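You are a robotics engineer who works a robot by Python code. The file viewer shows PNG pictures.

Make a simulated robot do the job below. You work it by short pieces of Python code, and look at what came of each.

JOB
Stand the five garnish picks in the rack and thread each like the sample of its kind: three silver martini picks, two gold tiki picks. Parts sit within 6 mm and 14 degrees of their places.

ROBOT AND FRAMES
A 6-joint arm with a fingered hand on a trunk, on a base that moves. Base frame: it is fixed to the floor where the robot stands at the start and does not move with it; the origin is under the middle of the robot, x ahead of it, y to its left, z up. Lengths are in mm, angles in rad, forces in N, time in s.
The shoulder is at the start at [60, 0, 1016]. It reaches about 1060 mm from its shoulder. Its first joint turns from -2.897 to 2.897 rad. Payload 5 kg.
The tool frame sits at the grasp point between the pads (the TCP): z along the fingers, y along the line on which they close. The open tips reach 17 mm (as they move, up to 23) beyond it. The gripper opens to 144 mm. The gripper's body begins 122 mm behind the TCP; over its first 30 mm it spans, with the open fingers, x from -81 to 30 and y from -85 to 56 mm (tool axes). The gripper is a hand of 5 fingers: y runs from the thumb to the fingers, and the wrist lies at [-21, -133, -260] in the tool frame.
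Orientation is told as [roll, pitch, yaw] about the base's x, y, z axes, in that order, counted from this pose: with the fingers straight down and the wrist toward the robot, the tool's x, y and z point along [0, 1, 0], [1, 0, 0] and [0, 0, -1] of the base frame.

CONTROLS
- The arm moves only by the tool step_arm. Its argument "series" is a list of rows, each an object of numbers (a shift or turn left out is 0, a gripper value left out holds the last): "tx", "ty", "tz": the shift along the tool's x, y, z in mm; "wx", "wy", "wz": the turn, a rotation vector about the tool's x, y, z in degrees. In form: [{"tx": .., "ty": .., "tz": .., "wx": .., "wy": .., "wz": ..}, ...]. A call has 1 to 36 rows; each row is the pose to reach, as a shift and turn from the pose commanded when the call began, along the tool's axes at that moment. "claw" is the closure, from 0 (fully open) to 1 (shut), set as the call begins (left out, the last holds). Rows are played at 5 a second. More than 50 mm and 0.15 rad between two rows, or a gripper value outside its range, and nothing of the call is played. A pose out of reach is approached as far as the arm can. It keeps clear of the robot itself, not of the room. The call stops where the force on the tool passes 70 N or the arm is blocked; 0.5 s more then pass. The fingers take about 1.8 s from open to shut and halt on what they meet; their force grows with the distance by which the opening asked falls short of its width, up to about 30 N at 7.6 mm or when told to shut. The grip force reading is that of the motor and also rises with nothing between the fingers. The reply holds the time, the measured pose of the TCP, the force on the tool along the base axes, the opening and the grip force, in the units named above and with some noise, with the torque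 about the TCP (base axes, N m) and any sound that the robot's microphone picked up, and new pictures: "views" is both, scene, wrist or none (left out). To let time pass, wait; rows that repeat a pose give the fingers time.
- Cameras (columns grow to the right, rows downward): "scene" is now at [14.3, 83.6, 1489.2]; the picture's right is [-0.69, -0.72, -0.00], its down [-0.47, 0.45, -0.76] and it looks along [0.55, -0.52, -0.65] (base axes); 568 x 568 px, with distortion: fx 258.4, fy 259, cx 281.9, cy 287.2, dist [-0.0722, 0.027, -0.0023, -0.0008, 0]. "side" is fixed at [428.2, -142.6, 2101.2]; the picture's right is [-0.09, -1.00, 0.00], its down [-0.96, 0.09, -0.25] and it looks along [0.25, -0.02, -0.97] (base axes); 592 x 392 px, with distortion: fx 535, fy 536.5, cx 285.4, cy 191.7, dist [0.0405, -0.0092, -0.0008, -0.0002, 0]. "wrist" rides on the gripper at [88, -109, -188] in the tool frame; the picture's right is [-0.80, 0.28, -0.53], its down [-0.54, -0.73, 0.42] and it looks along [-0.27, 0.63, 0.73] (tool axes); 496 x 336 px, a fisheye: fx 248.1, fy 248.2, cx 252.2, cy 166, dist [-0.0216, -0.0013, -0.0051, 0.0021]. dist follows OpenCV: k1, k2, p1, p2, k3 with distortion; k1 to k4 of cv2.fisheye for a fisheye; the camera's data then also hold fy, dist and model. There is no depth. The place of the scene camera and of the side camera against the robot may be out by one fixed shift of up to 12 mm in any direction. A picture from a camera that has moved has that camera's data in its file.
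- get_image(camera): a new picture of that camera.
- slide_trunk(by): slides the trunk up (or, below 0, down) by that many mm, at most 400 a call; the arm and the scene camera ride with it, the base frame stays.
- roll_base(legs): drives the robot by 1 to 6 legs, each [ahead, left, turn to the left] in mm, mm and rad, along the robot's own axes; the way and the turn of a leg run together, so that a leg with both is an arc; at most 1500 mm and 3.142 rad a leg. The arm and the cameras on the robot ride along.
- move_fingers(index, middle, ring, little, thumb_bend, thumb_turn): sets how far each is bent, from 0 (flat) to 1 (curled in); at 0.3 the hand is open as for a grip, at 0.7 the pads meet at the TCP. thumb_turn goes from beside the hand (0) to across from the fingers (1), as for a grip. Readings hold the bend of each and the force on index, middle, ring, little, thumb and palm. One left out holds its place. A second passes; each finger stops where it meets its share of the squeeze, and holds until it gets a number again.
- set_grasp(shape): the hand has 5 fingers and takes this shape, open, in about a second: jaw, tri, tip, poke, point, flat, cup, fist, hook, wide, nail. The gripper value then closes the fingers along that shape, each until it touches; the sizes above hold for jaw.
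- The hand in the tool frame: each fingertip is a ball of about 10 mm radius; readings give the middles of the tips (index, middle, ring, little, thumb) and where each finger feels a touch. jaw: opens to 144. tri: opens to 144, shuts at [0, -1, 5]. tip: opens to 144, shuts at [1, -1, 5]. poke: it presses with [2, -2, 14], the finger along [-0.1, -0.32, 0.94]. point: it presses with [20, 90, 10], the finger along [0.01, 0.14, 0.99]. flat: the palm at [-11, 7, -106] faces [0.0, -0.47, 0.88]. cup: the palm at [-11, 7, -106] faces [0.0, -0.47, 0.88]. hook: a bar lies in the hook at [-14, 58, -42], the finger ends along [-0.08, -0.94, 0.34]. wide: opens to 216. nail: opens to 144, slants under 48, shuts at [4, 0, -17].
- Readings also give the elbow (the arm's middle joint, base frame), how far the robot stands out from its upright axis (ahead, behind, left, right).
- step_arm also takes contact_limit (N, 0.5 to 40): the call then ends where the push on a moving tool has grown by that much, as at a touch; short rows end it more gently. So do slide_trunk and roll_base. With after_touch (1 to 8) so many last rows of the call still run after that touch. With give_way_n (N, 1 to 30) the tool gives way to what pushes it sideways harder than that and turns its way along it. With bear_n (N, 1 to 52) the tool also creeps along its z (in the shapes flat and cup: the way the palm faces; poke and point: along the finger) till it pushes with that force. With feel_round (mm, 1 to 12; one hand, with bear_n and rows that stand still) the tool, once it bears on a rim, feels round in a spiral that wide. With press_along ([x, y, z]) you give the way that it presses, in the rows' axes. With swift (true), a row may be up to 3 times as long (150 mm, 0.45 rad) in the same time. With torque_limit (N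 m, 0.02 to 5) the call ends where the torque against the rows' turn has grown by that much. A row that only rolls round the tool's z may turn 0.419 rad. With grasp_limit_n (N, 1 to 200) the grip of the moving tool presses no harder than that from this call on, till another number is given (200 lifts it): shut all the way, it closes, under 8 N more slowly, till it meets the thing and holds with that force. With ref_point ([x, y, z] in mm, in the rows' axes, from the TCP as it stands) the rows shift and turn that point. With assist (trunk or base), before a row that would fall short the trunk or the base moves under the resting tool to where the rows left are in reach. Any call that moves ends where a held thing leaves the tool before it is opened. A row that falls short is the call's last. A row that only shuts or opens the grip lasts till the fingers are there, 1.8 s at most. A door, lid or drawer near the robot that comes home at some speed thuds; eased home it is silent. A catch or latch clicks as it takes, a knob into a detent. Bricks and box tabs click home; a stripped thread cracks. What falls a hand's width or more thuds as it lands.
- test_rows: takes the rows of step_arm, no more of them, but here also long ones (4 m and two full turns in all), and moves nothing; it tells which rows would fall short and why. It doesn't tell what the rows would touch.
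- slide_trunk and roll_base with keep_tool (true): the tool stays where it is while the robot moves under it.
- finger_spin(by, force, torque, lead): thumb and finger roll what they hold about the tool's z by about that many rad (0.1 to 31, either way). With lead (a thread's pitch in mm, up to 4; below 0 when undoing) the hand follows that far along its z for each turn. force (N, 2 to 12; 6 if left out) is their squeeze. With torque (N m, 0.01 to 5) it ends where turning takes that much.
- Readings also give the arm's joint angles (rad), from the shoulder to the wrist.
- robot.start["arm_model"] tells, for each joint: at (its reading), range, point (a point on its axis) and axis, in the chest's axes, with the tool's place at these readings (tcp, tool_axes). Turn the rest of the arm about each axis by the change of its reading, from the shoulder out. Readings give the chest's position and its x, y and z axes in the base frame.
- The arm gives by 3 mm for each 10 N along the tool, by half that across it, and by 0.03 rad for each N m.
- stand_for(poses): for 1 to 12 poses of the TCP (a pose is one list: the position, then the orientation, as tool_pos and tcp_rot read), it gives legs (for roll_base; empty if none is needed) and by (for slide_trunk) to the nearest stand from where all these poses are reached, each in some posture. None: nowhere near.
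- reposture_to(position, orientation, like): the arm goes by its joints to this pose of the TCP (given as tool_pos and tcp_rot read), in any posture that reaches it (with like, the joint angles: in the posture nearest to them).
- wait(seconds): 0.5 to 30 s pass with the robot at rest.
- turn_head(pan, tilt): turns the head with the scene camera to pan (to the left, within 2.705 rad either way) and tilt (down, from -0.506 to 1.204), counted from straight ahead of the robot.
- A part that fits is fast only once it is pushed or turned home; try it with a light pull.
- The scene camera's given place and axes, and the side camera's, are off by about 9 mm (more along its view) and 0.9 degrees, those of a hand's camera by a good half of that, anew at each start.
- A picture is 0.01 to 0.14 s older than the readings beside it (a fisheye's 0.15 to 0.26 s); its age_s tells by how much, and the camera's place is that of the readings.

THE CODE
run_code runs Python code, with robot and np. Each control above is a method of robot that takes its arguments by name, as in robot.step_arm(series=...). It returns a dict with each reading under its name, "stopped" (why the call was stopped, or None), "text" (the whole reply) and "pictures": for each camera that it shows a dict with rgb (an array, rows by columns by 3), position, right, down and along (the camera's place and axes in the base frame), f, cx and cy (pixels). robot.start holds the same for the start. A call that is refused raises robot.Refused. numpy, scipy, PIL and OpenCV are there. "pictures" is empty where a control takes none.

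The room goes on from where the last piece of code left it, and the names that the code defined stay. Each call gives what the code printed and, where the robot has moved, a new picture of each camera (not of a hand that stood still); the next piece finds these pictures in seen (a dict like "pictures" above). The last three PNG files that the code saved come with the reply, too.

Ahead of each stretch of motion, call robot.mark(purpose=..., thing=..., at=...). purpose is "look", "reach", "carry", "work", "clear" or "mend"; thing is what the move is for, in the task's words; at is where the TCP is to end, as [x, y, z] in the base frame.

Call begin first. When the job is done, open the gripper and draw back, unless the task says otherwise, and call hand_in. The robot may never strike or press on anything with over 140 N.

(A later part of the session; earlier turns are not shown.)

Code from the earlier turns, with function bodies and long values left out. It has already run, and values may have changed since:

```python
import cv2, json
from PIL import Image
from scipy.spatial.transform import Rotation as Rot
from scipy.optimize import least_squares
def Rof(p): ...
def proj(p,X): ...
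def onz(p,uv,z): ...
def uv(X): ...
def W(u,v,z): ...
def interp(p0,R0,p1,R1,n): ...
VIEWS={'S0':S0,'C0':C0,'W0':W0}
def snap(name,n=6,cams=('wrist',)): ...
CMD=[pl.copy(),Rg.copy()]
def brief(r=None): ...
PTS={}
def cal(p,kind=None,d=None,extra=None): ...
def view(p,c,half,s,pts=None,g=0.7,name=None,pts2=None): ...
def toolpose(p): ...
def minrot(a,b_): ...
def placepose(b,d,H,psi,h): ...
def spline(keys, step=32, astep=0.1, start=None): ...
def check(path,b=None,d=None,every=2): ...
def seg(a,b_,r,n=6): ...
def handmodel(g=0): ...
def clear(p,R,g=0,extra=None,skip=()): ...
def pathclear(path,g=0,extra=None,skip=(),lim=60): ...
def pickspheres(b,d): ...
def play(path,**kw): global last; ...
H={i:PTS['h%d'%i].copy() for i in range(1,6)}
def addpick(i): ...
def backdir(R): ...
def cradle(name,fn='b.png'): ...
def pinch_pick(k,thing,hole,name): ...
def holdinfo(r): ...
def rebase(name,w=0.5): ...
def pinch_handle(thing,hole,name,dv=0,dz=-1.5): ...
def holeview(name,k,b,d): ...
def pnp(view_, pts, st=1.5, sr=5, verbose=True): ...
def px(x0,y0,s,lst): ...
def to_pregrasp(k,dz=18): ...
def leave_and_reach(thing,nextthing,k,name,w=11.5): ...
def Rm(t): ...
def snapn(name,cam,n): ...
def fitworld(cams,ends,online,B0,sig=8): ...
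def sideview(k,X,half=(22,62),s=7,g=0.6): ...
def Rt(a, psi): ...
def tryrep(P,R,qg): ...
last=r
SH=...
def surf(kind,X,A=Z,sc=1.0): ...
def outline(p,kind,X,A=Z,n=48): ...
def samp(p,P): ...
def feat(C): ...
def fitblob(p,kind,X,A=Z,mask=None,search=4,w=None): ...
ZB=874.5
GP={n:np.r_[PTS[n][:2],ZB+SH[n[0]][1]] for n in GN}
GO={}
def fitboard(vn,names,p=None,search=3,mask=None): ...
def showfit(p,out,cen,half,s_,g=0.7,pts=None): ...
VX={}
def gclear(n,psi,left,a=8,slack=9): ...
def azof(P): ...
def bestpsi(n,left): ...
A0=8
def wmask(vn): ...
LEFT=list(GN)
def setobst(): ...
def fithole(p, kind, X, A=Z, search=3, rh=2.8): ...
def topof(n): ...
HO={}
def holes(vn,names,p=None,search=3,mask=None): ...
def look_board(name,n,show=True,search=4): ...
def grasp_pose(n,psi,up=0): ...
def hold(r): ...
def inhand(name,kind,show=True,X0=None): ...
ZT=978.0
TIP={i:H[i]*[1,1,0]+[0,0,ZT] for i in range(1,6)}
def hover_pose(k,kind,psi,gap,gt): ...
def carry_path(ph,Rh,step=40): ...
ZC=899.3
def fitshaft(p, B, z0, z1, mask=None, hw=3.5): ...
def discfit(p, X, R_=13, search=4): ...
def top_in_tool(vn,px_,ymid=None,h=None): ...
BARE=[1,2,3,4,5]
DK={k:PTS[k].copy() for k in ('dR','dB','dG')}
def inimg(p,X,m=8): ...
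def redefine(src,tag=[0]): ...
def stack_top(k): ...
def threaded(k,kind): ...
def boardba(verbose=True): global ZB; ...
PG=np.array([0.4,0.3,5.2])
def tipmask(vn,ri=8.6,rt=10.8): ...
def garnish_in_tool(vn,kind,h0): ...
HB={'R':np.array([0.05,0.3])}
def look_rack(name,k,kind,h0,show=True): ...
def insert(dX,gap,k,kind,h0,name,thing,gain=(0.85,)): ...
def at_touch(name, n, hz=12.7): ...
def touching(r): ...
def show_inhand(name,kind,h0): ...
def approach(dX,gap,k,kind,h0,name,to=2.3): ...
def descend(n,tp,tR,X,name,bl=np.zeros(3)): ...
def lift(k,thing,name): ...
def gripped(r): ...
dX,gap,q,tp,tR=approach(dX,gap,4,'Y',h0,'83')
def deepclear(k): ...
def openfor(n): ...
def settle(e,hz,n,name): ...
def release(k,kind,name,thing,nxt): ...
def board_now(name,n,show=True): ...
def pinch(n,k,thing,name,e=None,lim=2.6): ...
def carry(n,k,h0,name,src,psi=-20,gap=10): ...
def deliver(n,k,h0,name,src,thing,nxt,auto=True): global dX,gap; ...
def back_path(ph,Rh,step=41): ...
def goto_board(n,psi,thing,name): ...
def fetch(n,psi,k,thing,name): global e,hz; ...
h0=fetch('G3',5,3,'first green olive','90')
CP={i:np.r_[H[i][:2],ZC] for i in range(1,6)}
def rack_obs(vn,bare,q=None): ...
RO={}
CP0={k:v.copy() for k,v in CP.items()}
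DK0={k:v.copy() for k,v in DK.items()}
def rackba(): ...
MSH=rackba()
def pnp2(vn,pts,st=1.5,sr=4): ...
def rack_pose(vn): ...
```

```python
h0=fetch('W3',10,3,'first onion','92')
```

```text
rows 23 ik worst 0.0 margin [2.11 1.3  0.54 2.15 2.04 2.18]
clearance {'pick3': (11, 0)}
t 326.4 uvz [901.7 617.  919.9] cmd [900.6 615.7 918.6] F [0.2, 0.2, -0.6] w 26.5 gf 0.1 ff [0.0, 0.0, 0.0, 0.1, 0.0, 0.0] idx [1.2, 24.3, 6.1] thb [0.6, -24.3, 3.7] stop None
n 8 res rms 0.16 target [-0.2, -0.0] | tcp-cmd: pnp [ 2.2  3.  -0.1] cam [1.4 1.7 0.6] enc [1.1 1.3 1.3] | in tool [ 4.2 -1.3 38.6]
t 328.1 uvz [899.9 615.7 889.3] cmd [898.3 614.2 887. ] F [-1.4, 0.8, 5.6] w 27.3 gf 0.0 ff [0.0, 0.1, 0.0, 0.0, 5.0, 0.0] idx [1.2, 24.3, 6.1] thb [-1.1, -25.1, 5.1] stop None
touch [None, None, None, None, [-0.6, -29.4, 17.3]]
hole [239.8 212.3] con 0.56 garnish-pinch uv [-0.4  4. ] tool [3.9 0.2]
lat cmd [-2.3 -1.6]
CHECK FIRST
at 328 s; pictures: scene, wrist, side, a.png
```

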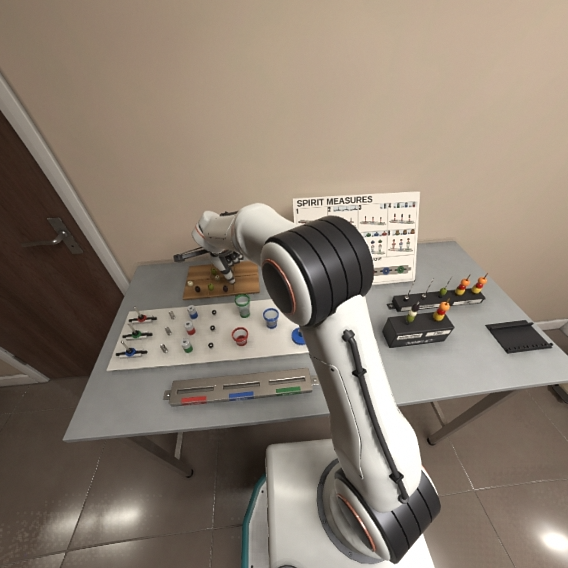

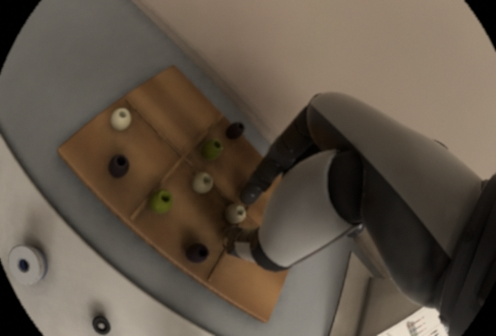

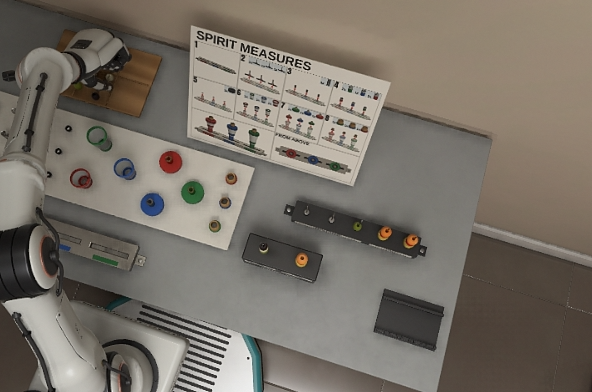

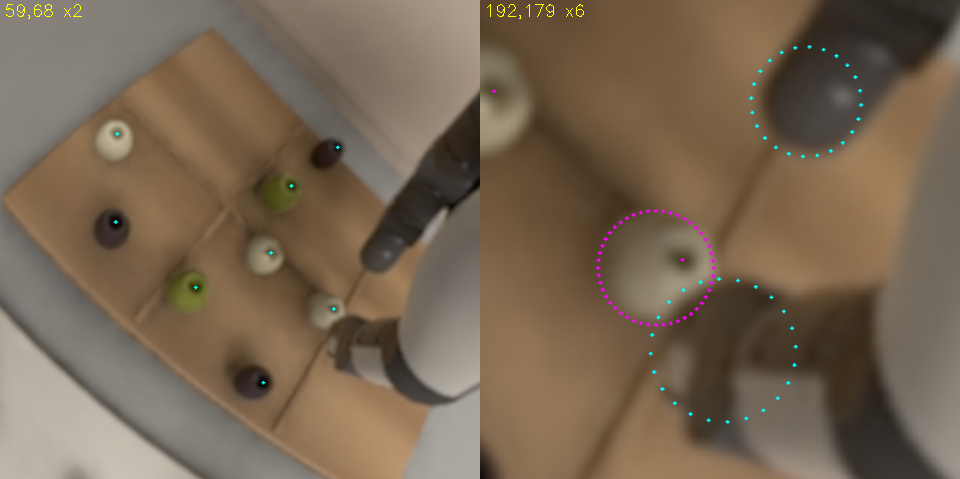

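```python
e,hz=board_now('92b','W3',show=False)
def topview(vn,z,s=4):
    out=HO[vn]; q_,tp_,tR_=pnp(vn,[(topof(k),o['uv'][0],o['uv'][1],0.25) for k,o in out.items()],verbose=False)
    us=np.arange(1000,815,-1/s); vs=np.arange(780,510,-1/s); G=us[:,None,None]*W(1,0,0)+vs[None,:,None]*W(0,1,0)+np.array([0,0,z])
    m=proj(q_,G.reshape(-1,3)).reshape(len(us),len(vs),2).astype(np.float32); o=cv2.remap(np.asarray(VIEWS[vn]['rgb'],np.float32),m[...,0],m[...,1],cv2.INTER_CUBIC)
    o=(np.clip(o/255*1.5,0,1)**0.9*255).astype(np.uint8).copy()
    for u_ in range(820,1000,20): cv2.putText(o,str(u_),(0,int((1000-u_)*s)+4),0,0.4,(255,255,0),1); cv2.line(o,(30,int((1000-u_)*s)),(45,int((1000-u_)*s)),(255,255,0),1)
    for v_ in range(520,780,20): cv2.putText(o,str(v_),(int((780-v_)*s)-12,12),0,0.4,(255,255,0),1); cv2.line(o,(int((780-v_)*s),14),(int((780-v_)*s),28),(255,255,0),1)
    for n in LEFT: Y=uv(GP[n])[0]; cv2.circle(o,(int((780-Y[1])*s),int((1000-Y[0])*s)),int(SH[n[0]][0]*s),(0,255,255),1); cv2.putText(o,n,(int((780-Y[1])*s)-8,int((1000-Y[0])*s)+4),0,0.45,(0,255,255),1)
    return o
Image.fromarray(topview('W57',ZB)).save('a.png')
```

```text
n 8 res rms 0.33 target [-0.2, 0.3] | tcp-cmd: pnp [ 2.6 -0.4  2.8] cam [0.3 1.1 2. ] enc [1.6 1.5 2.3] | in tool [4.6 1.  9.6]
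pinch above board 13.5 garnish-pinch uv [0.1 3.6] tool [3.5 0.7]
at 328 s; pictures: a.png
```

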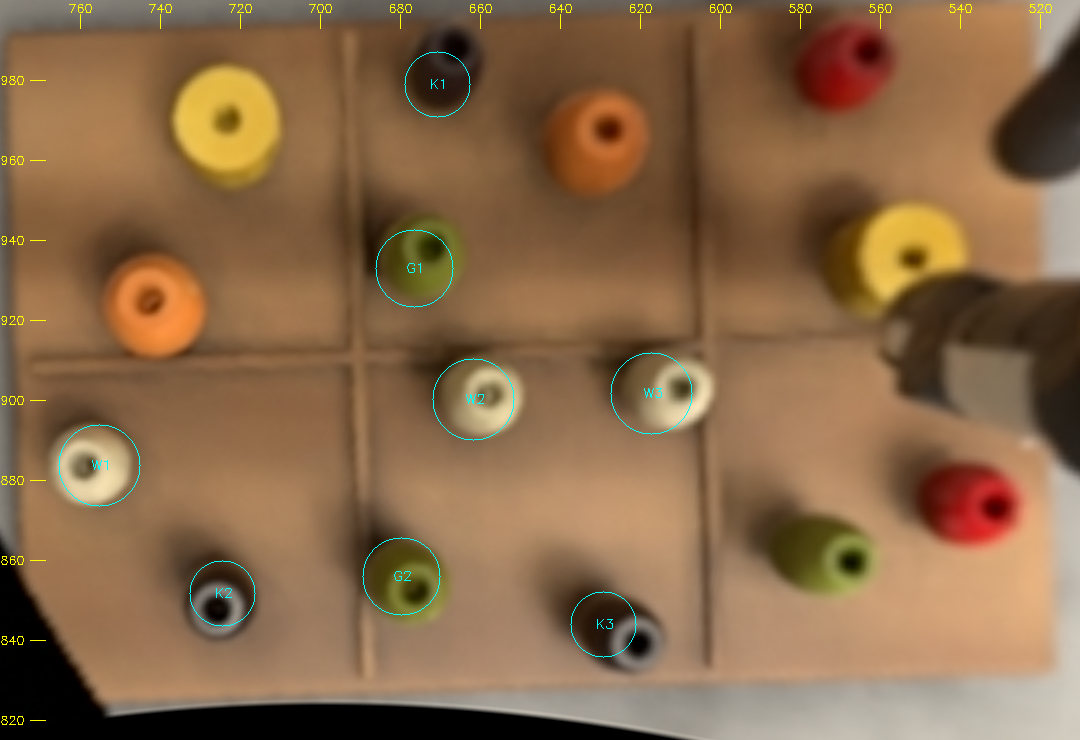

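```python
P0=CMD[0]+CMD[1]@PG; Rn=Rt(A0,2); Rm_=interp(CMD[0],CMD[1],CMD[0],Rn,2)[0][1]; sh=W(0,2.9,0)
robot.mark(purpose='reach',thing='first onion',at=[float(x) for x in P0+sh-Rn@PG])
path=[(P0+sh*0.3+[0,0,3.0]-Rm_@PG,Rm_),(P0+sh+[0,0,3.0]-Rn@PG,Rn),(P0+sh+[0,0,1.2]-Rn@PG,Rn),(P0+sh+[0,0,0.2]-Rn@PG,Rn)]
r=play(path); brief(r); print(r.get('touch')); snap('92s',5)
hz=12.7 if touching(r)>0.35 else 13.3
e,o=at_touch('92s','W3',hz); e2,hz2=board_now('92s','W3')
```

```text
t 329.1 uvz [898.7 617.1 888.9] cmd [898.3 617.1 887.2] F [-0.2, 0.7, 0.6] w 27.3 gf 0.1 ff [0.0, 0.0, 0.0, 0.0, 0.3, 0.0] idx [1.2, 24.3, 6.1] thb [0.1, -25.2, 3.9] stop None
None
hole [240.5 214.2] con 0.6 garnish-pinch uv [-0.8  2.2] tool [ 2.2 -0.7]
n 8 res rms 0.22 target [-0.1, 0.1] | tcp-cmd: pnp [ 2.8 -1.2  3.8] cam [1.2 0.6 2.3] enc [ 0.4 -0.   1.7] | in tool [ 2.7  0.4 11. ]
pinch above board 14.6 garnish-pinch uv [0.  1.5] tool [1.5 0.1]
at 329 s; pictures: scene, wrist, side, a.png
```

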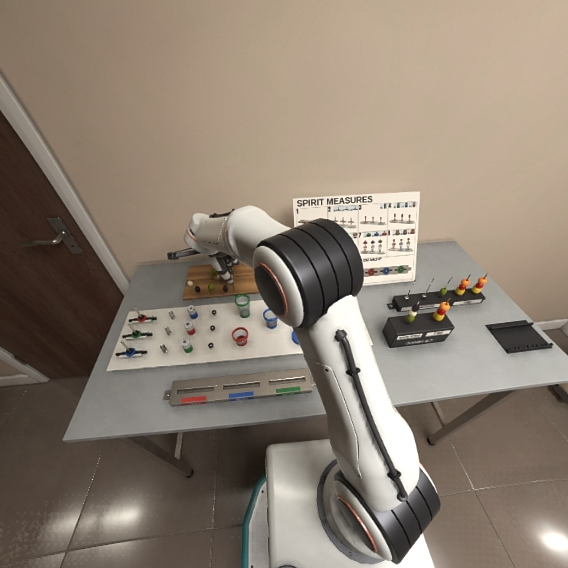

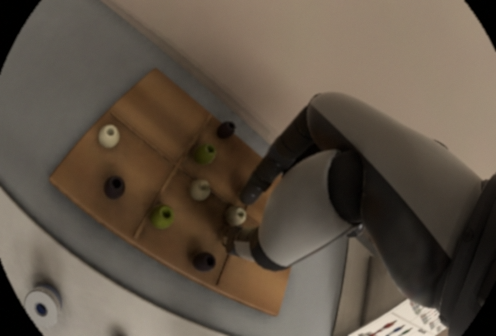

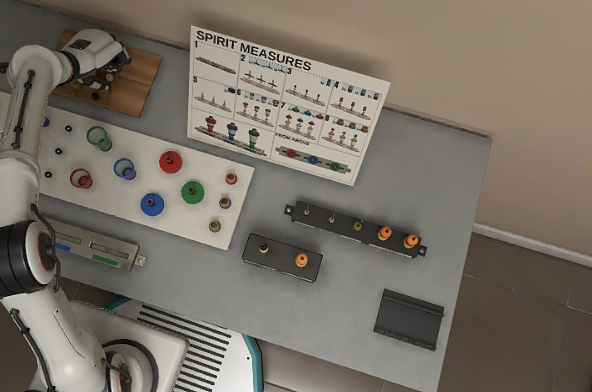

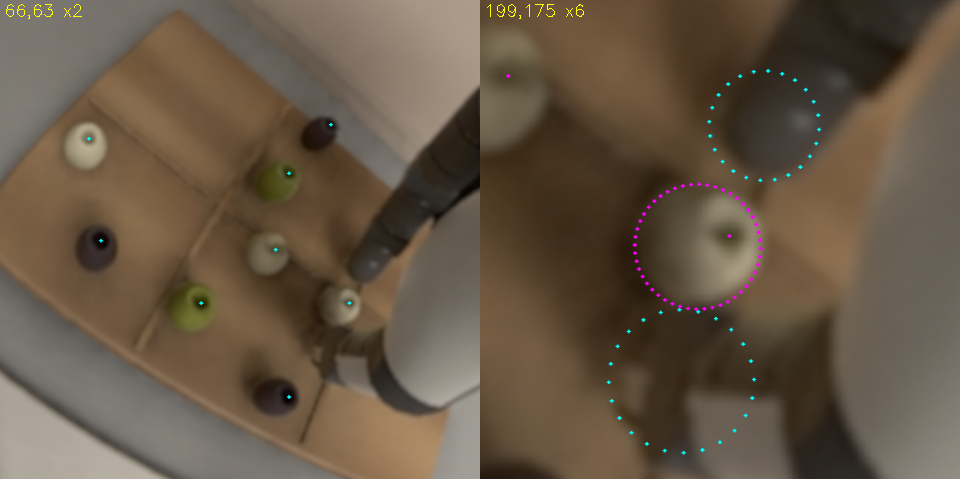

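```python
R_=CMD[1].copy(); r=play([(CMD[0]+W(0,1.5,-0.3),R_),(CMD[0]+W(0,1.5,-1.3),R_)]); brief(r); print(r.get('touch')); snap('92t',4)
hz=12.7 if touching(r)>0.35 else 13.3
e,o=at_touch('92t','W3',hz); e2,hz2=board_now('92t','W3',False)
if np.linalg.norm(e+e2)/2<1.8 and hz2<14.2:
    if pinch('W3',3,'first onion','92c'): h0=2*SH['W'][1]-13.0; show_inhand('92c','W',h0)
```

```text
t 329.9 uvz [899.2 618.7 888.8] cmd [898.3 618.6 885.9] F [-0.3, -0.3, 4.1] w 27.1 gf 0.1 ff [1.8, 0.1, 0.0, 0.1, 2.6, 0.0] idx [-0.2, 22.1, 6.0] thb [0.1, -25.2, 3.9] stop None
[[4.2, 25.9, 18.2], None, None, None, [4.9, -30.6, 17.8]]
hole [243.6 215. ] con 0.6 garnish-pinch uv [ 0.2 -0.9] tool [-0.9  0.2]
n 8 res rms 0.25 target [-0.1, 0.2] | tcp-cmd: pnp [ 3.  -0.6  2.5] cam [1.3 1.1 2.9] enc [0.9 0.1 2.9] | in tool [0.4 0.  8.8]
pinch above board 12.1 garnish-pinch uv [-0.2 -0.5] tool [-0.5 -0.2]
t 331.2 uvz [899.2 618.7 888. ] cmd [898.3 618.6 887.3] F [0.2, 0.0, 0.6] w 16.0 gf 2.7 ff [2.4, 0.0, 0.1, 0.0, 1.5, 0.0] idx [1.4, 16.1, 5.2] thb [-0.3, -19.6, 4.1] stop None
sep 35.8 ff 2.4 1.5 touch-centre [[-0.2, -4.8, 5.6], [2.1, 10.6, 0.4]]
hole [243.4 215.3] con 0.52 garnish-pinch uv [-0.1 -0.9] tool [-0.9 -0.1]
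t 332.4 uvz [899.1 617.4 908.3] cmd [898.3 618.6 909.3] F [0.3, 0.1, 0.6] w 16.0 gf 2.3 ff [1.5, 0.0, 0.0, 0.1, 1.4, 0.0] idx [1.4, 16.1, 5.2] thb [-0.3, -19.6, 4.1] stop None
sep 35.8 ff 1.5 1.4 touch-centre [[-1.4, -8.7, 1.3], [3.1, 10.6, 0.2]]
hole [243.3 215.5] con 0.66 outline n 12 rms 0.39 gr -0.32 hole-outline [ 0.4 -0.6] tilt [0. 0.] top above pinch 4.8 prior 4.1
centre in tool [ 0.5 -0.5  8.9]
at 332 s; pictures: scene, wrist, side, a.png
```

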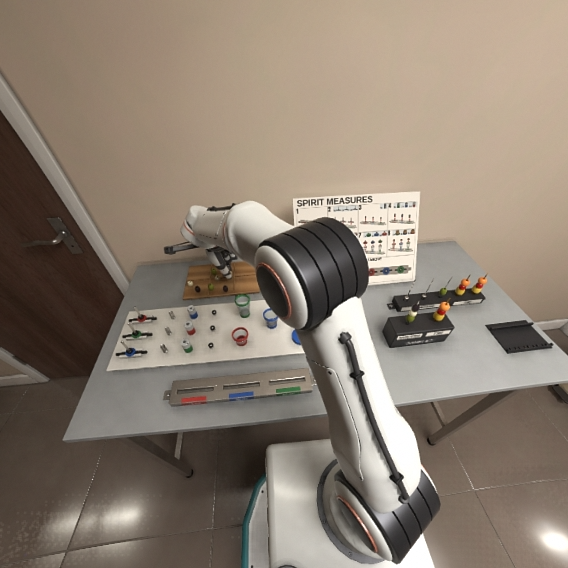

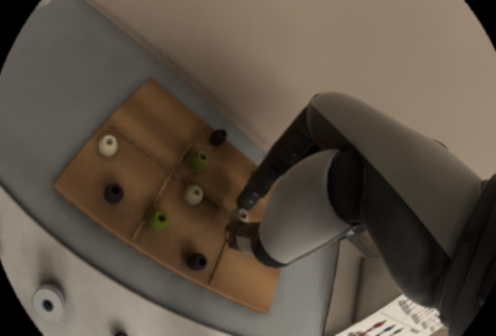

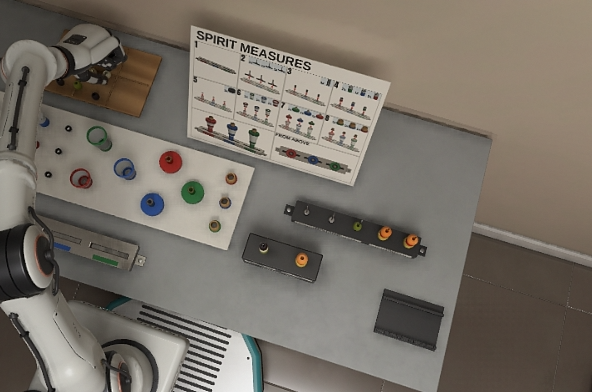

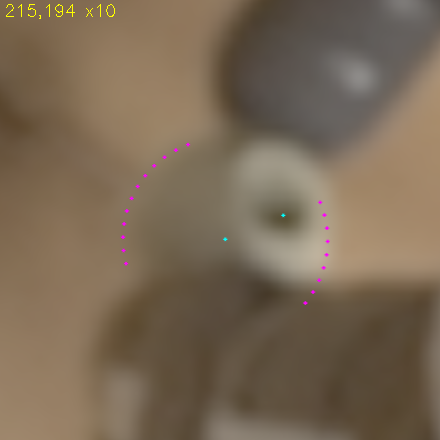

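```python
RB=W(0.2,1.4,-1.0); BL=W(0.3,1.0,0)
deliver('W3',3,h0,'93','92c','first onion','K2',auto=False)
```

```text
hole [243.3 215.5] con 0.66 outline n 12 rms 0.39 gr -0.32 hole-outline [ 0.4 -0.6] tilt [0. 0.] top above pinch 4.8 prior 4.1
rows 21 ik worst 0.0 margin [2.11 1.31 0.54 2.03 1.96 2.21]
clearance {'pick3': (1, 20)}
t 337.8 uvz [ 731.   -66.4 1005.3] cmd [ 729.9  -66.3 1004.4] F [-0.5, 0.1, 0.7] w 16.0 gf 2.3 ff [1.4, 0.0, 0.1, 0.0, 1.4, 0.1] idx [1.4, 16.1, 5.2] thb [-0.3, -19.6, 4.1] stop None
sep 35.8 ff 1.4 1.4 touch-centre [[-0.9, -8.0, 1.8], [2.5, 10.1, 0.9]]
hole [243.5 215.6] con 0.68 outline n 15 rms 0.29 gr -0.51 hole-outline [-0.2  0.8] tilt [-2.3  1.2] top above pinch 5.6 prior 4.1
res {1: [-0.0, 0.0], 2: [0.0, 0.1], 's': [-0.0, -0.0], 'dR': [-0.0, 0.0], 'dB': [-0.0, 0.0], 'dG': [0.1, -0.1]} | tcp-cmd pnp [ 0.  -2.7 -0.3] cam [-0.9  1.   0.2] enc [ 1.1 -0.1  0.9]
shaft n 5 lat [0.2 0.1] | lower hole - tip [ 0.6 -1.8] along 1.9 gap 9.0 | centre - tip [ 0.3 -1.6]
t 338.7 uvz [729.5 -66.3 998.7] cmd [729.1 -65.6 997.6] F [-0.1, 0.5, -0.4] w 16.0 gf 3.2 ff [1.4, 0.0, 0.0, 0.0, 1.4, 0.0] idx [1.4, 16.1, 5.2] thb [-0.3, -19.6, 4.1] stop None
hole [243.5 215.5] con 0.67 outline n 15 rms 0.25 gr -0.39 hole-outline [-0.2  0.5] tilt [-1.3  1.1] top above pinch 5.4 prior 4.1
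res {1: [0.1, 0.0], 2: [0.0, 0.0], 's': [-0.1, -0.0], 'dR': [0.0, -0.0], 'dB': [-0.0, -0.0], 'dG': [-0.0, 0.0]} | tcp-cmd pnp [ 0.5 -1.5  0.3] cam [ 0.4  1.  -0.3] enc [ 0.4 -0.7  1.1]
shaft n 4 lat [-0. -0.] | lower hole - tip [0.3 0.3] along -0.1 gap 2.8 | centre - tip [0.1 0.4]
drift beyond command [0.5 1.3]
CHECK FIRST
at 339 s; pictures: scene, wrist, side, a.png
```

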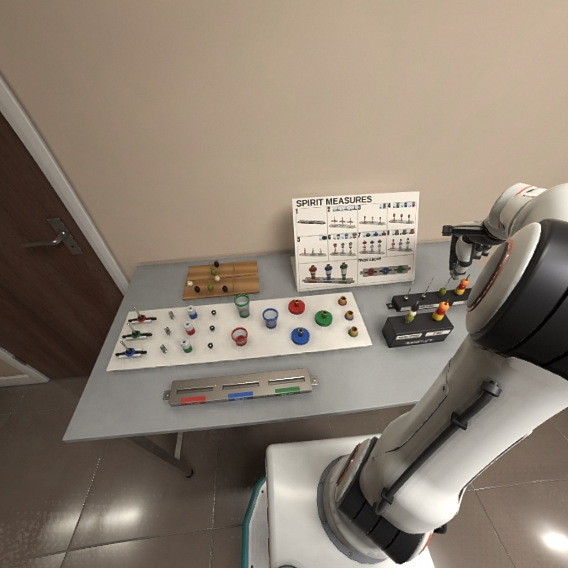

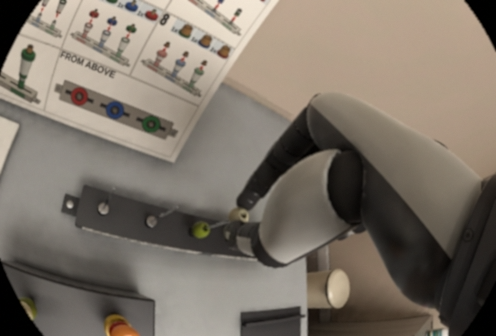

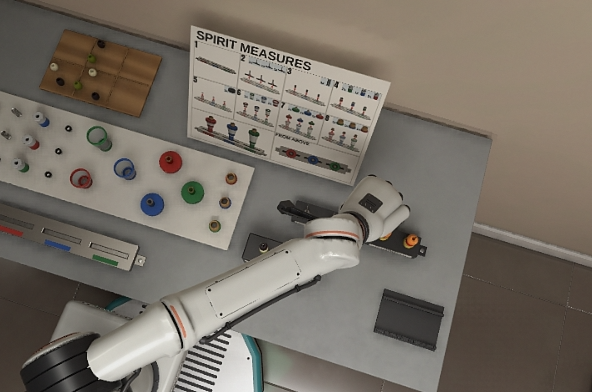

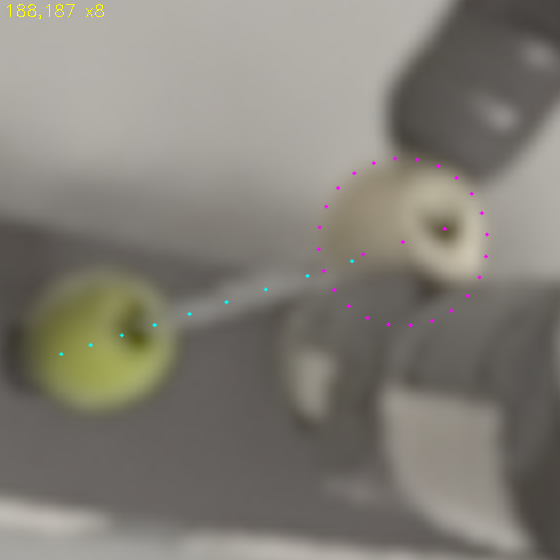

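```python
def openfor(n): return 1-{'K':25,'G':26,'W':26}[n[0]]/144
if insert(dX,gap,3,'W',h0,'93c','first onion',gain=(0.5,)): release(3,'W','93d','first onion','K2')
```

```text
t 341.8 uvz [727.5 -66.7 947.2] cmd [728.9 -65.7 947.8] F [-0.6, -0.4, 0.2] w 15.9 gf 2.3 ff [1.4, 0.0, 0.0, 0.0, 1.5, 0.1] idx [1.4, 16.1, 5.2] thb [-0.3, -19.6, 4.1] stop None
sep 35.8 ff 1.4 1.5 touch-centre [[-1.4, -7.5, 2.5], [2.5, 11.1, 0.8]]
descent 49.8 tcp-cmd pnp [-1.1 -2.3 -0.8] ok True
t 343.3 uvz [727.7 -66.6 947.5] cmd [728.9 -65.7 947.8] F [0.0, 0.0, -0.3] w 26.5 gf 0.0 ff [0.1, 0.0, 0.0, 0.1, 0.0, 0.1] idx [1.1, 22.2, 6.3] thb [0.0, -24.1, 3.5] stop None
at 343 s; pictures: scene, wrist, side, a.png
```

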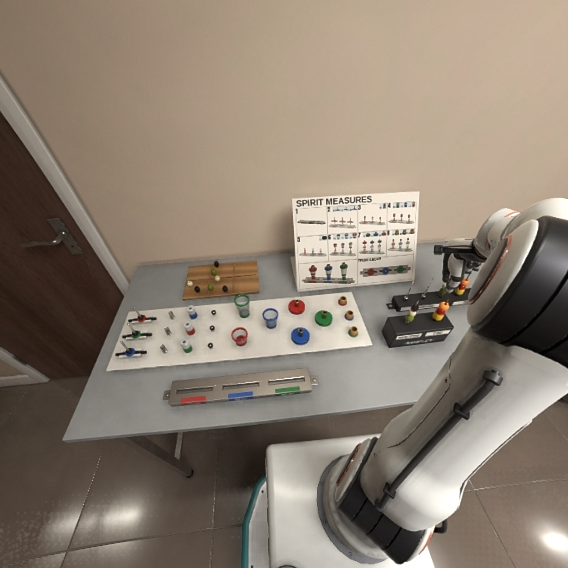

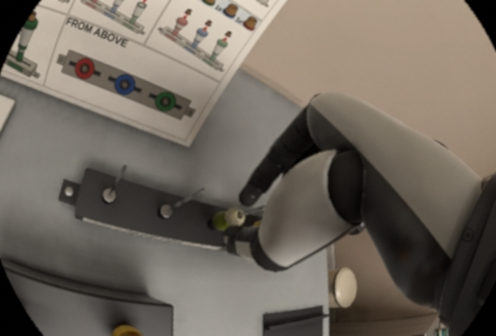

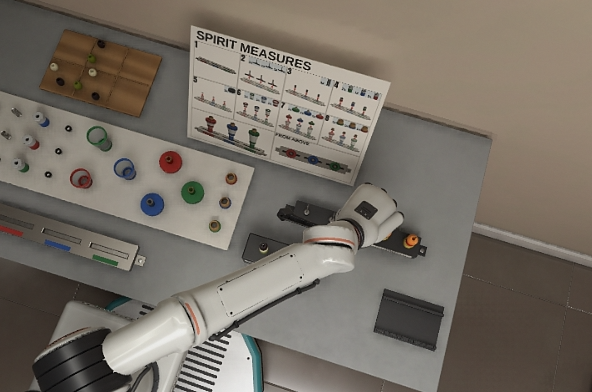

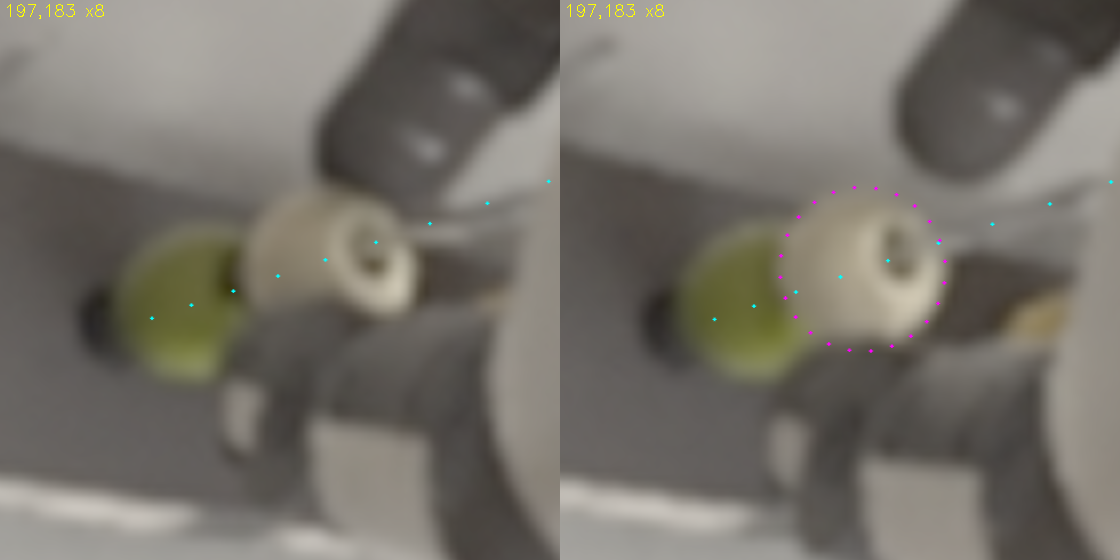

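```python
def goto_touch(n,psi,thing,name,zt=887.2,off=(-2.3,0.3)):
    pt,R_=grasp_pose(n,psi); pt=pt+W(off[0],off[1],0); pt[2]=zt
    p0,R0=CMD[0].copy(),CMD[1].copy(); Y=uv(p0)[0]; Ye=uv(pt)[0]; Ri=lambda t:R0@Rot.from_rotvec(t*Rot.from_matrix(R0.T@R_).as_rotvec()).as_matrix()
    keys=[(W(Y[0],Y[1],1004),R0),(W(Y[0]+6,Y[1]+70,1030),Ri(0.04)),(W(795,400,1025),Ri(0.6)),(W(Ye[0]-0.13*(Ye[0]-790),Ye[1]-0.11*(Ye[1]-400),975),Ri(0.97)),(pt+[0,0,52],R_),(pt+[0,0,30],R_)]
    path=spline(keys,step=41,astep=0.11)[:-1]+[(pt+[0,0,z],R_) for z in (26,15,7,2.5,0.6,0)]
    check(path); cl=pathclear(path[1:],13.5,lim=12,skip=(n,'table'))
    assert len(path)<=36 and min(v[0] for k,v in cl.items() if not k.startswith(('pick','stack')))>1
    robot.mark(purpose='reach',thing=thing,at=[float(x) for x in pt])
    r=play(path,claw=openfor(n),grasp_limit_n=200); brief(r); print('touch',r.get('touch')); snap(name,6)
    return measure_touch(name,n,(12.7 if touching(r)>0.35 else 13.4)+max(0,zt-887.2))
def measure_touch(name,n,hz):
    e,o=at_touch(name,n,hz); vn='W'+name; p=cal(VIEWS[vn]); t0,R0=toolpose(VIEWS[vn]); P=t0+R0@PG; h=SH[n[0]][1]; Xg=P+e+[0,0,h-hz]
    ob_=fitblob(p,n[0],Xg,mask=tipmask(vn),search=2); e2=(np.ravel(onz(p,ob_['uv'],Xg[2]))-P)*[1,1,0]
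    print('outline',uv(e2)[0][:2].round(1),'tool',(R0.T@e2)[:2].round(1),'n',round(ob_['n']),'rms',round(ob_['rms'],2),'gr',round(ob_['gr'],2))
    view(p,(237,216),26,9,pts=np.array([o['uv'],ob_['uv']]),pts2=ob_['Q'][ob_['ok']],g=0.45,name='a.png')
    return e,e2,hz
s=cal(VIEWS['S52'],extra=VX['S52']); snapn('94','side',4); s=cal(VIEWS['S94'],extra=VX['S52'])
print({k:(o['uv']-GO['S52'][k]['uv']).round(2).tolist() for k,o in fitboard('S94',LEFT,s,search=1).items()})
e,e2,hz=goto_touch('K2',0,'first black olive','94')
```

```text
{'G1': [0.06, 0.13], 'G2': [-0.14, 0.16], 'W1': [-0.14, -0.02], 'W2': [-0.12, 0.0], 'K1': [0.07, 0.22], 'K2': [-0.19, 0.1], 'K3': [-0.09, 0.16]}
rows 30 ik worst 0.0 margin [2.12 1.33 0.56 1.89 1.78 2.17]
clearance {'pick3': (11, 0), 'W1': (9, 28)}
t 350.1 uvz [849.9 724.4 888.3] cmd [849.  725.  887.2] F [-0.3, 0.5, 0.8] w 26.5 gf 0.1 ff [0.6, 0.0, 0.0, 0.0, 0.0, 0.0] idx [-0.7, 22.3, 5.9] thb [0.0, -24.1, 3.5] stop None
touch [[4.0, 23.2, 18.2], None, None, None, None]
hole [247.7 214.5] con 0.81 garnish-pinch uv [ 0.5 -2.3] tool [-2.2  0.5]
outline [ 0.9 -1.7] tool [-1.7  0.9] n 24 rms 0.15 gr -0.27
at 350 s; pictures: scene, wrist, side, a.png
```

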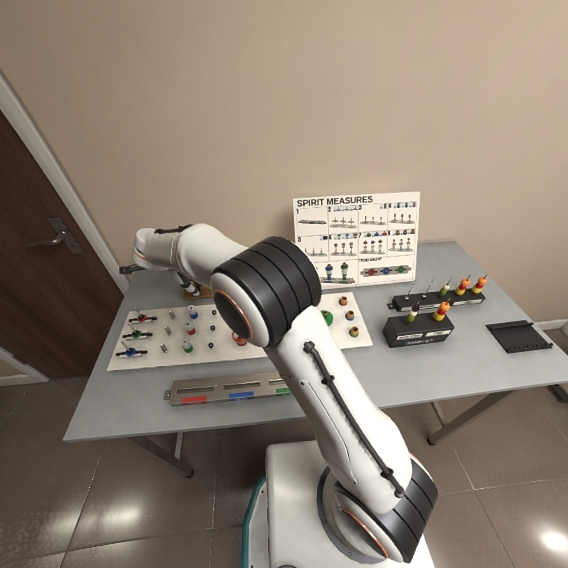

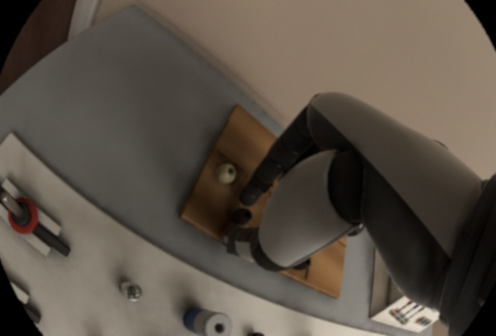

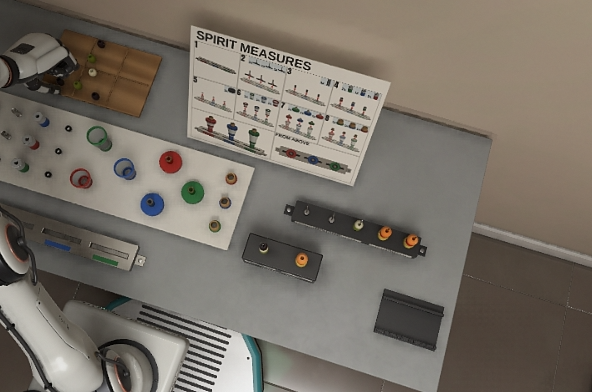

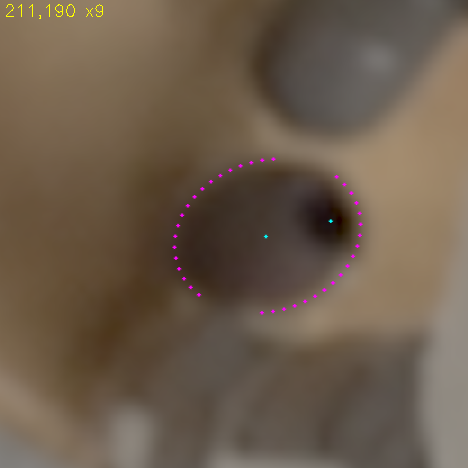

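```python
HB['K']=np.array([0.35,0.5]); SH['K']=(8.2,SH['K'][1],13.0)
def trim(em,n,name,g=0.55):
    R_=CMD[1].copy(); ff=last['finger forces']; load=ff[0]+ff[4]; dz=-0.6 if load<0.35 else np.clip((load-1.0)*0.4,0,1.0)
    r=play([(CMD[0]+em*g+[0,0,dz],R_)]*2); brief(r); snap(name,5); return measure_touch(name,n,12.7 if touching(r)>0.35 else 13.2)
e,e2,hz=trim((e+e2)/2,'K2','94s'); em=(e+e2)/2; et=CMD[1].T@em
if abs(et[0])<1.7 and abs(et[1])<1.3:
    if pinch('K2',3,'first black olive','94c'): h0=2*SH['K'][1]-hz-0.2; show_inhand('94c','K',h0)
```

```text
t 350.6 uvz [849.8 724.5 888.2] cmd [849.4 723.9 887.2] F [-0.6, 1.5, -0.1] w 26.5 gf 0.2 ff [0.8, 0.0, 0.0, 0.0, 0.0, 0.0] idx [-0.7, 22.3, 5.9] thb [0.0, -24.1, 3.5] stop None
hole [246.7 213.5] con 0.83 garnish-pinch uv [ 0.8 -0.8] tool [-0.8  0.8]
outline [ 0.7 -0.1] tool [-0.1  0.7] n 24 rms 0.14 gr -0.01
t 351.7 uvz [850.1 724.5 888.8] cmd [849.4 723.9 887.2] F [1.1, 0.3, 1.6] w 11.6 gf 2.3 ff [4.7, 0.0, 0.0, 0.1, 3.1, 0.0] idx [1.1, 15.8, 5.9] thb [0.1, -19.9, 4.5] stop None
sep 35.7 ff 4.7 3.1 touch-centre [[1.4, -4.7, 4.7], [0.4, 10.8, 1.6]]
hole [246.4 213.3] con 0.8 garnish-pinch uv [ 0.8 -0.6] tool [-0.6  0.8]
t 352.9 uvz [850.7 724.1 910.4] cmd [849.4 723.9 909.2] F [-0.8, 0.7, -0.8] w 9.6 gf 2.0 ff [3.9, 0.0, 0.0, 0.0, 3.7, 0.1] idx [1.3, 14.1, 6.9] thb [-0.5, -17.9, 3.5] stop None
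sep 32.2 ff 3.9 3.7 touch-centre [[-0.4, -7.6, 0.0], [0.1, 8.8, 2.3]]
hole [245.7 213.4] con 0.79 outline n 15 rms 0.08 gr 0.07 hole-outline [ 1.1 -0.2] tilt [ 4.  -1.7] top above pinch 10.2 prior 8.7
centre in tool [ 1.4 -0.4  6.6]
at 353 s; pictures: scene, wrist, side, a.png
```

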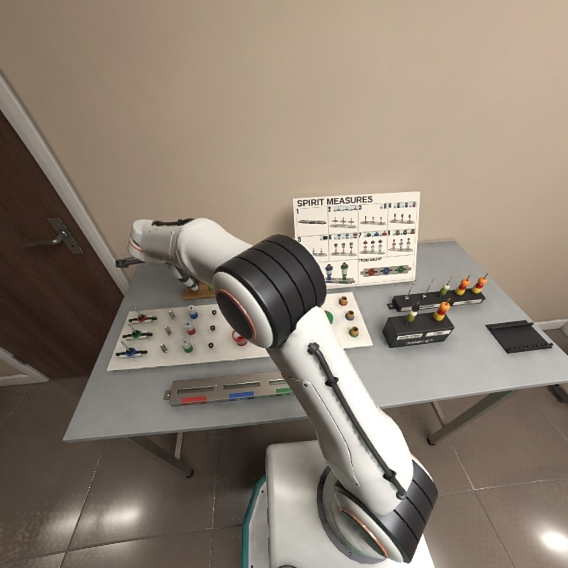

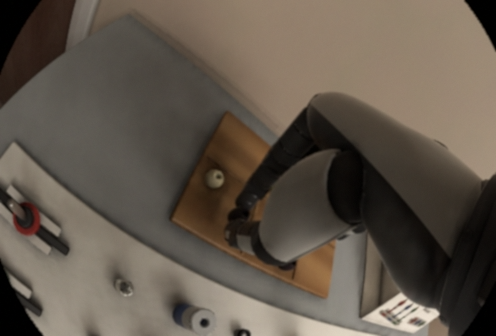

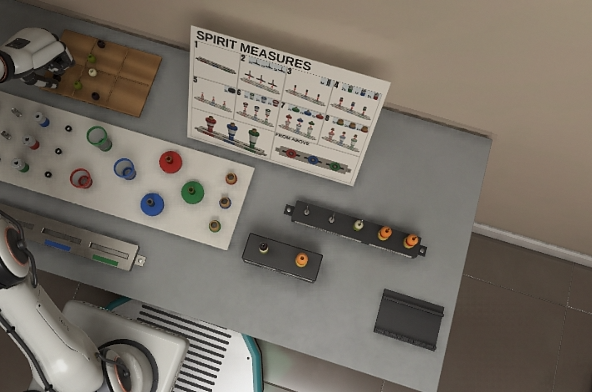

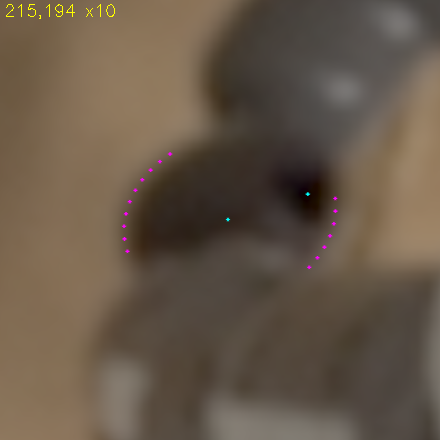

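```python
deliver('K2',3,h0,'95','94c','first black olive','G2',auto=False)
im=np.array(Image.open('a.png'))[:,:,:3]; show_inhand('95b','K',h0); im2=np.array(Image.open('a.png').resize((560,560)))[:,:,:3]; Image.fromarray(np.hstack([im,im2])).save('a.png')
```

```text
hole [245.7 213.4] con 0.79 outline n 15 rms 0.08 gr 0.07 hole-outline [ 1.1 -0.2] tilt [ 4.  -1.7] top above pinch 10.2 prior 8.7
rows 23 ik worst 0.0 margin [2.11 1.34 0.57 1.91 1.81 2.2 ]
clearance {'pick3': (3, 22)}
t 358.6 uvz [ 728.6  -66.8 1006.2] cmd [ 729.4  -67.4 1004.5] F [0.3, -0.8, 0.2] w 9.6 gf 2.7 ff [3.6, 0.0, 0.0, 0.0, 3.6, 0.1] idx [1.3, 14.1, 6.9] thb [-0.5, -17.9, 3.5] stop None
sep 32.2 ff 3.6 3.6 touch-centre [[-0.7, -7.7, 0.5], [1.8, 8.7, 3.1]]
hole [245.5 213.3] con 0.86 outline n 17 rms 0.05 gr 0.13 hole-outline [0.5 0.2] tilt [ 1.3 -0.7] top above pinch 10.8 prior 8.7
res {1: [0.0, -0.1], 2: [0.1, -0.0], 's': [-0.1, 0.1], 'dR': [-0.0, 0.0], 'dB': [-0.1, -0.0], 'dG': [0.0, 0.0]} | tcp-cmd pnp [-1.1 -2.6  0.7] cam [0.8 0.8 0.6] enc [-0.8  0.6  1.7]
shaft n 0 lat [0. 0.] | lower hole - tip [-0.9 -1. ] along 0.5 gap 9.9 | centre - tip [-0.6 -1.1]
t 359.6 uvz [729.4 -66.3 997.8] cmd [730.  -67.4 996.9] F [-0.1, 1.3, 0.8] w 9.6 gf 2.3 ff [3.6, 0.0, 0.0, 0.0, 3.6, 0.0] idx [1.3, 14.1, 6.9] thb [-0.5, -17.9, 3.5] stop None
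hole [245.5 213.3] con 0.85 outline n 17 rms 0.09 gr 0.17 hole-outline [ 0.7 -0. ] tilt [ 2.1 -1.3] top above pinch 10.5 prior 8.7
res {1: [0.0, 0.0], 2: [-0.0, -0.1], 's': [-0.1, 0.2], 'dR': [0.0, -0.0], 'dB': [-0.0, 0.0], 'dG': [-0.0, -0.0]} | tcp-cmd pnp [-0.2 -1.   0.7] cam [1.5 1.9 0.7] enc [-0.6  1.1  0.9]
shaft n 0 lat [0. 0.] | lower hole - tip [0.2 0.7] along -0.5 gap 2.2 | centre - tip [0.7 0.5]
drift beyond command [0.6 1.7]
CHECK FIRST
hole [245.5 213.3] con 0.85 outline n 17 rms 0.09 gr 0.17 hole-outline [ 0.7 -0. ] tilt [ 2.1 -1.3] top above pinch 10.5 prior 8.7
centre in tool [ 1.4 -0.2  6.4]
at 360 s; pictures: scene, wrist, side, a.png
```

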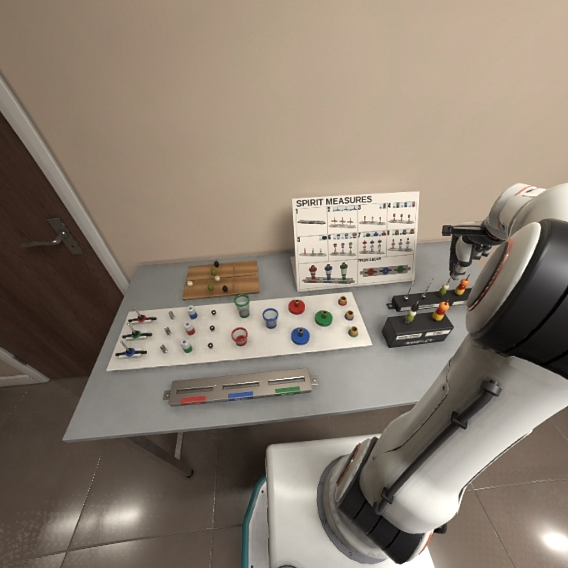

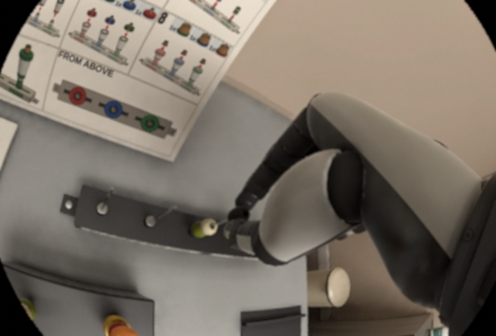

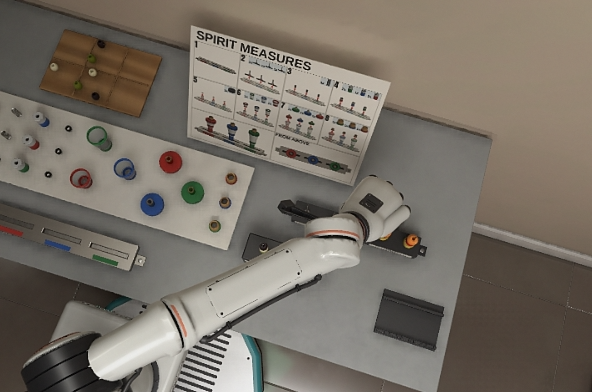

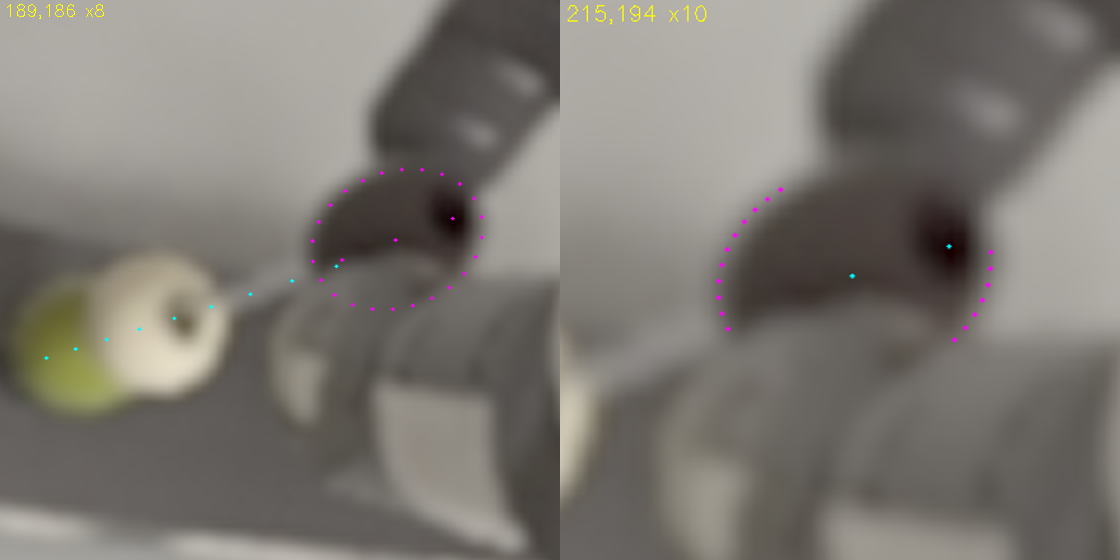

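```python
if insert(dX,gap,3,'K',h0,'95c','first black olive',gain=(0.6,)): release(3,'K','95d','first black olive','G2')
```

```text
t 361.9 uvz [729.3 -66.8 962.9] cmd [729.8 -67.8 963.1] F [-0.3, -0.8, -0.1] w 9.6 gf 2.6 ff [3.6, 0.0, 0.0, 0.0, 3.5, 0.1] idx [1.3, 14.1, 6.9] thb [-0.5, -17.9, 3.5] stop None
sep 32.2 ff 3.6 3.5 touch-centre [[0.2, -7.0, 0.4], [1.4, 8.9, 1.9]]
descent 33.8 tcp-cmd pnp [-0.7 -0.7 -0.8] ok True
t 363.4 uvz [729.4 -66.5 962.8] cmd [729.8 -67.8 963.1] F [-0.4, -0.4, 1.2] w 25.7 gf 0.1 ff [0.0, 0.0, 0.0, 0.0, 0.0, 0.1] idx [0.5, 24.0, 5.7] thb [-0.2, -25.0, 3.8] stop None
at 363 s; pictures: scene, wrist, side, a.png
```

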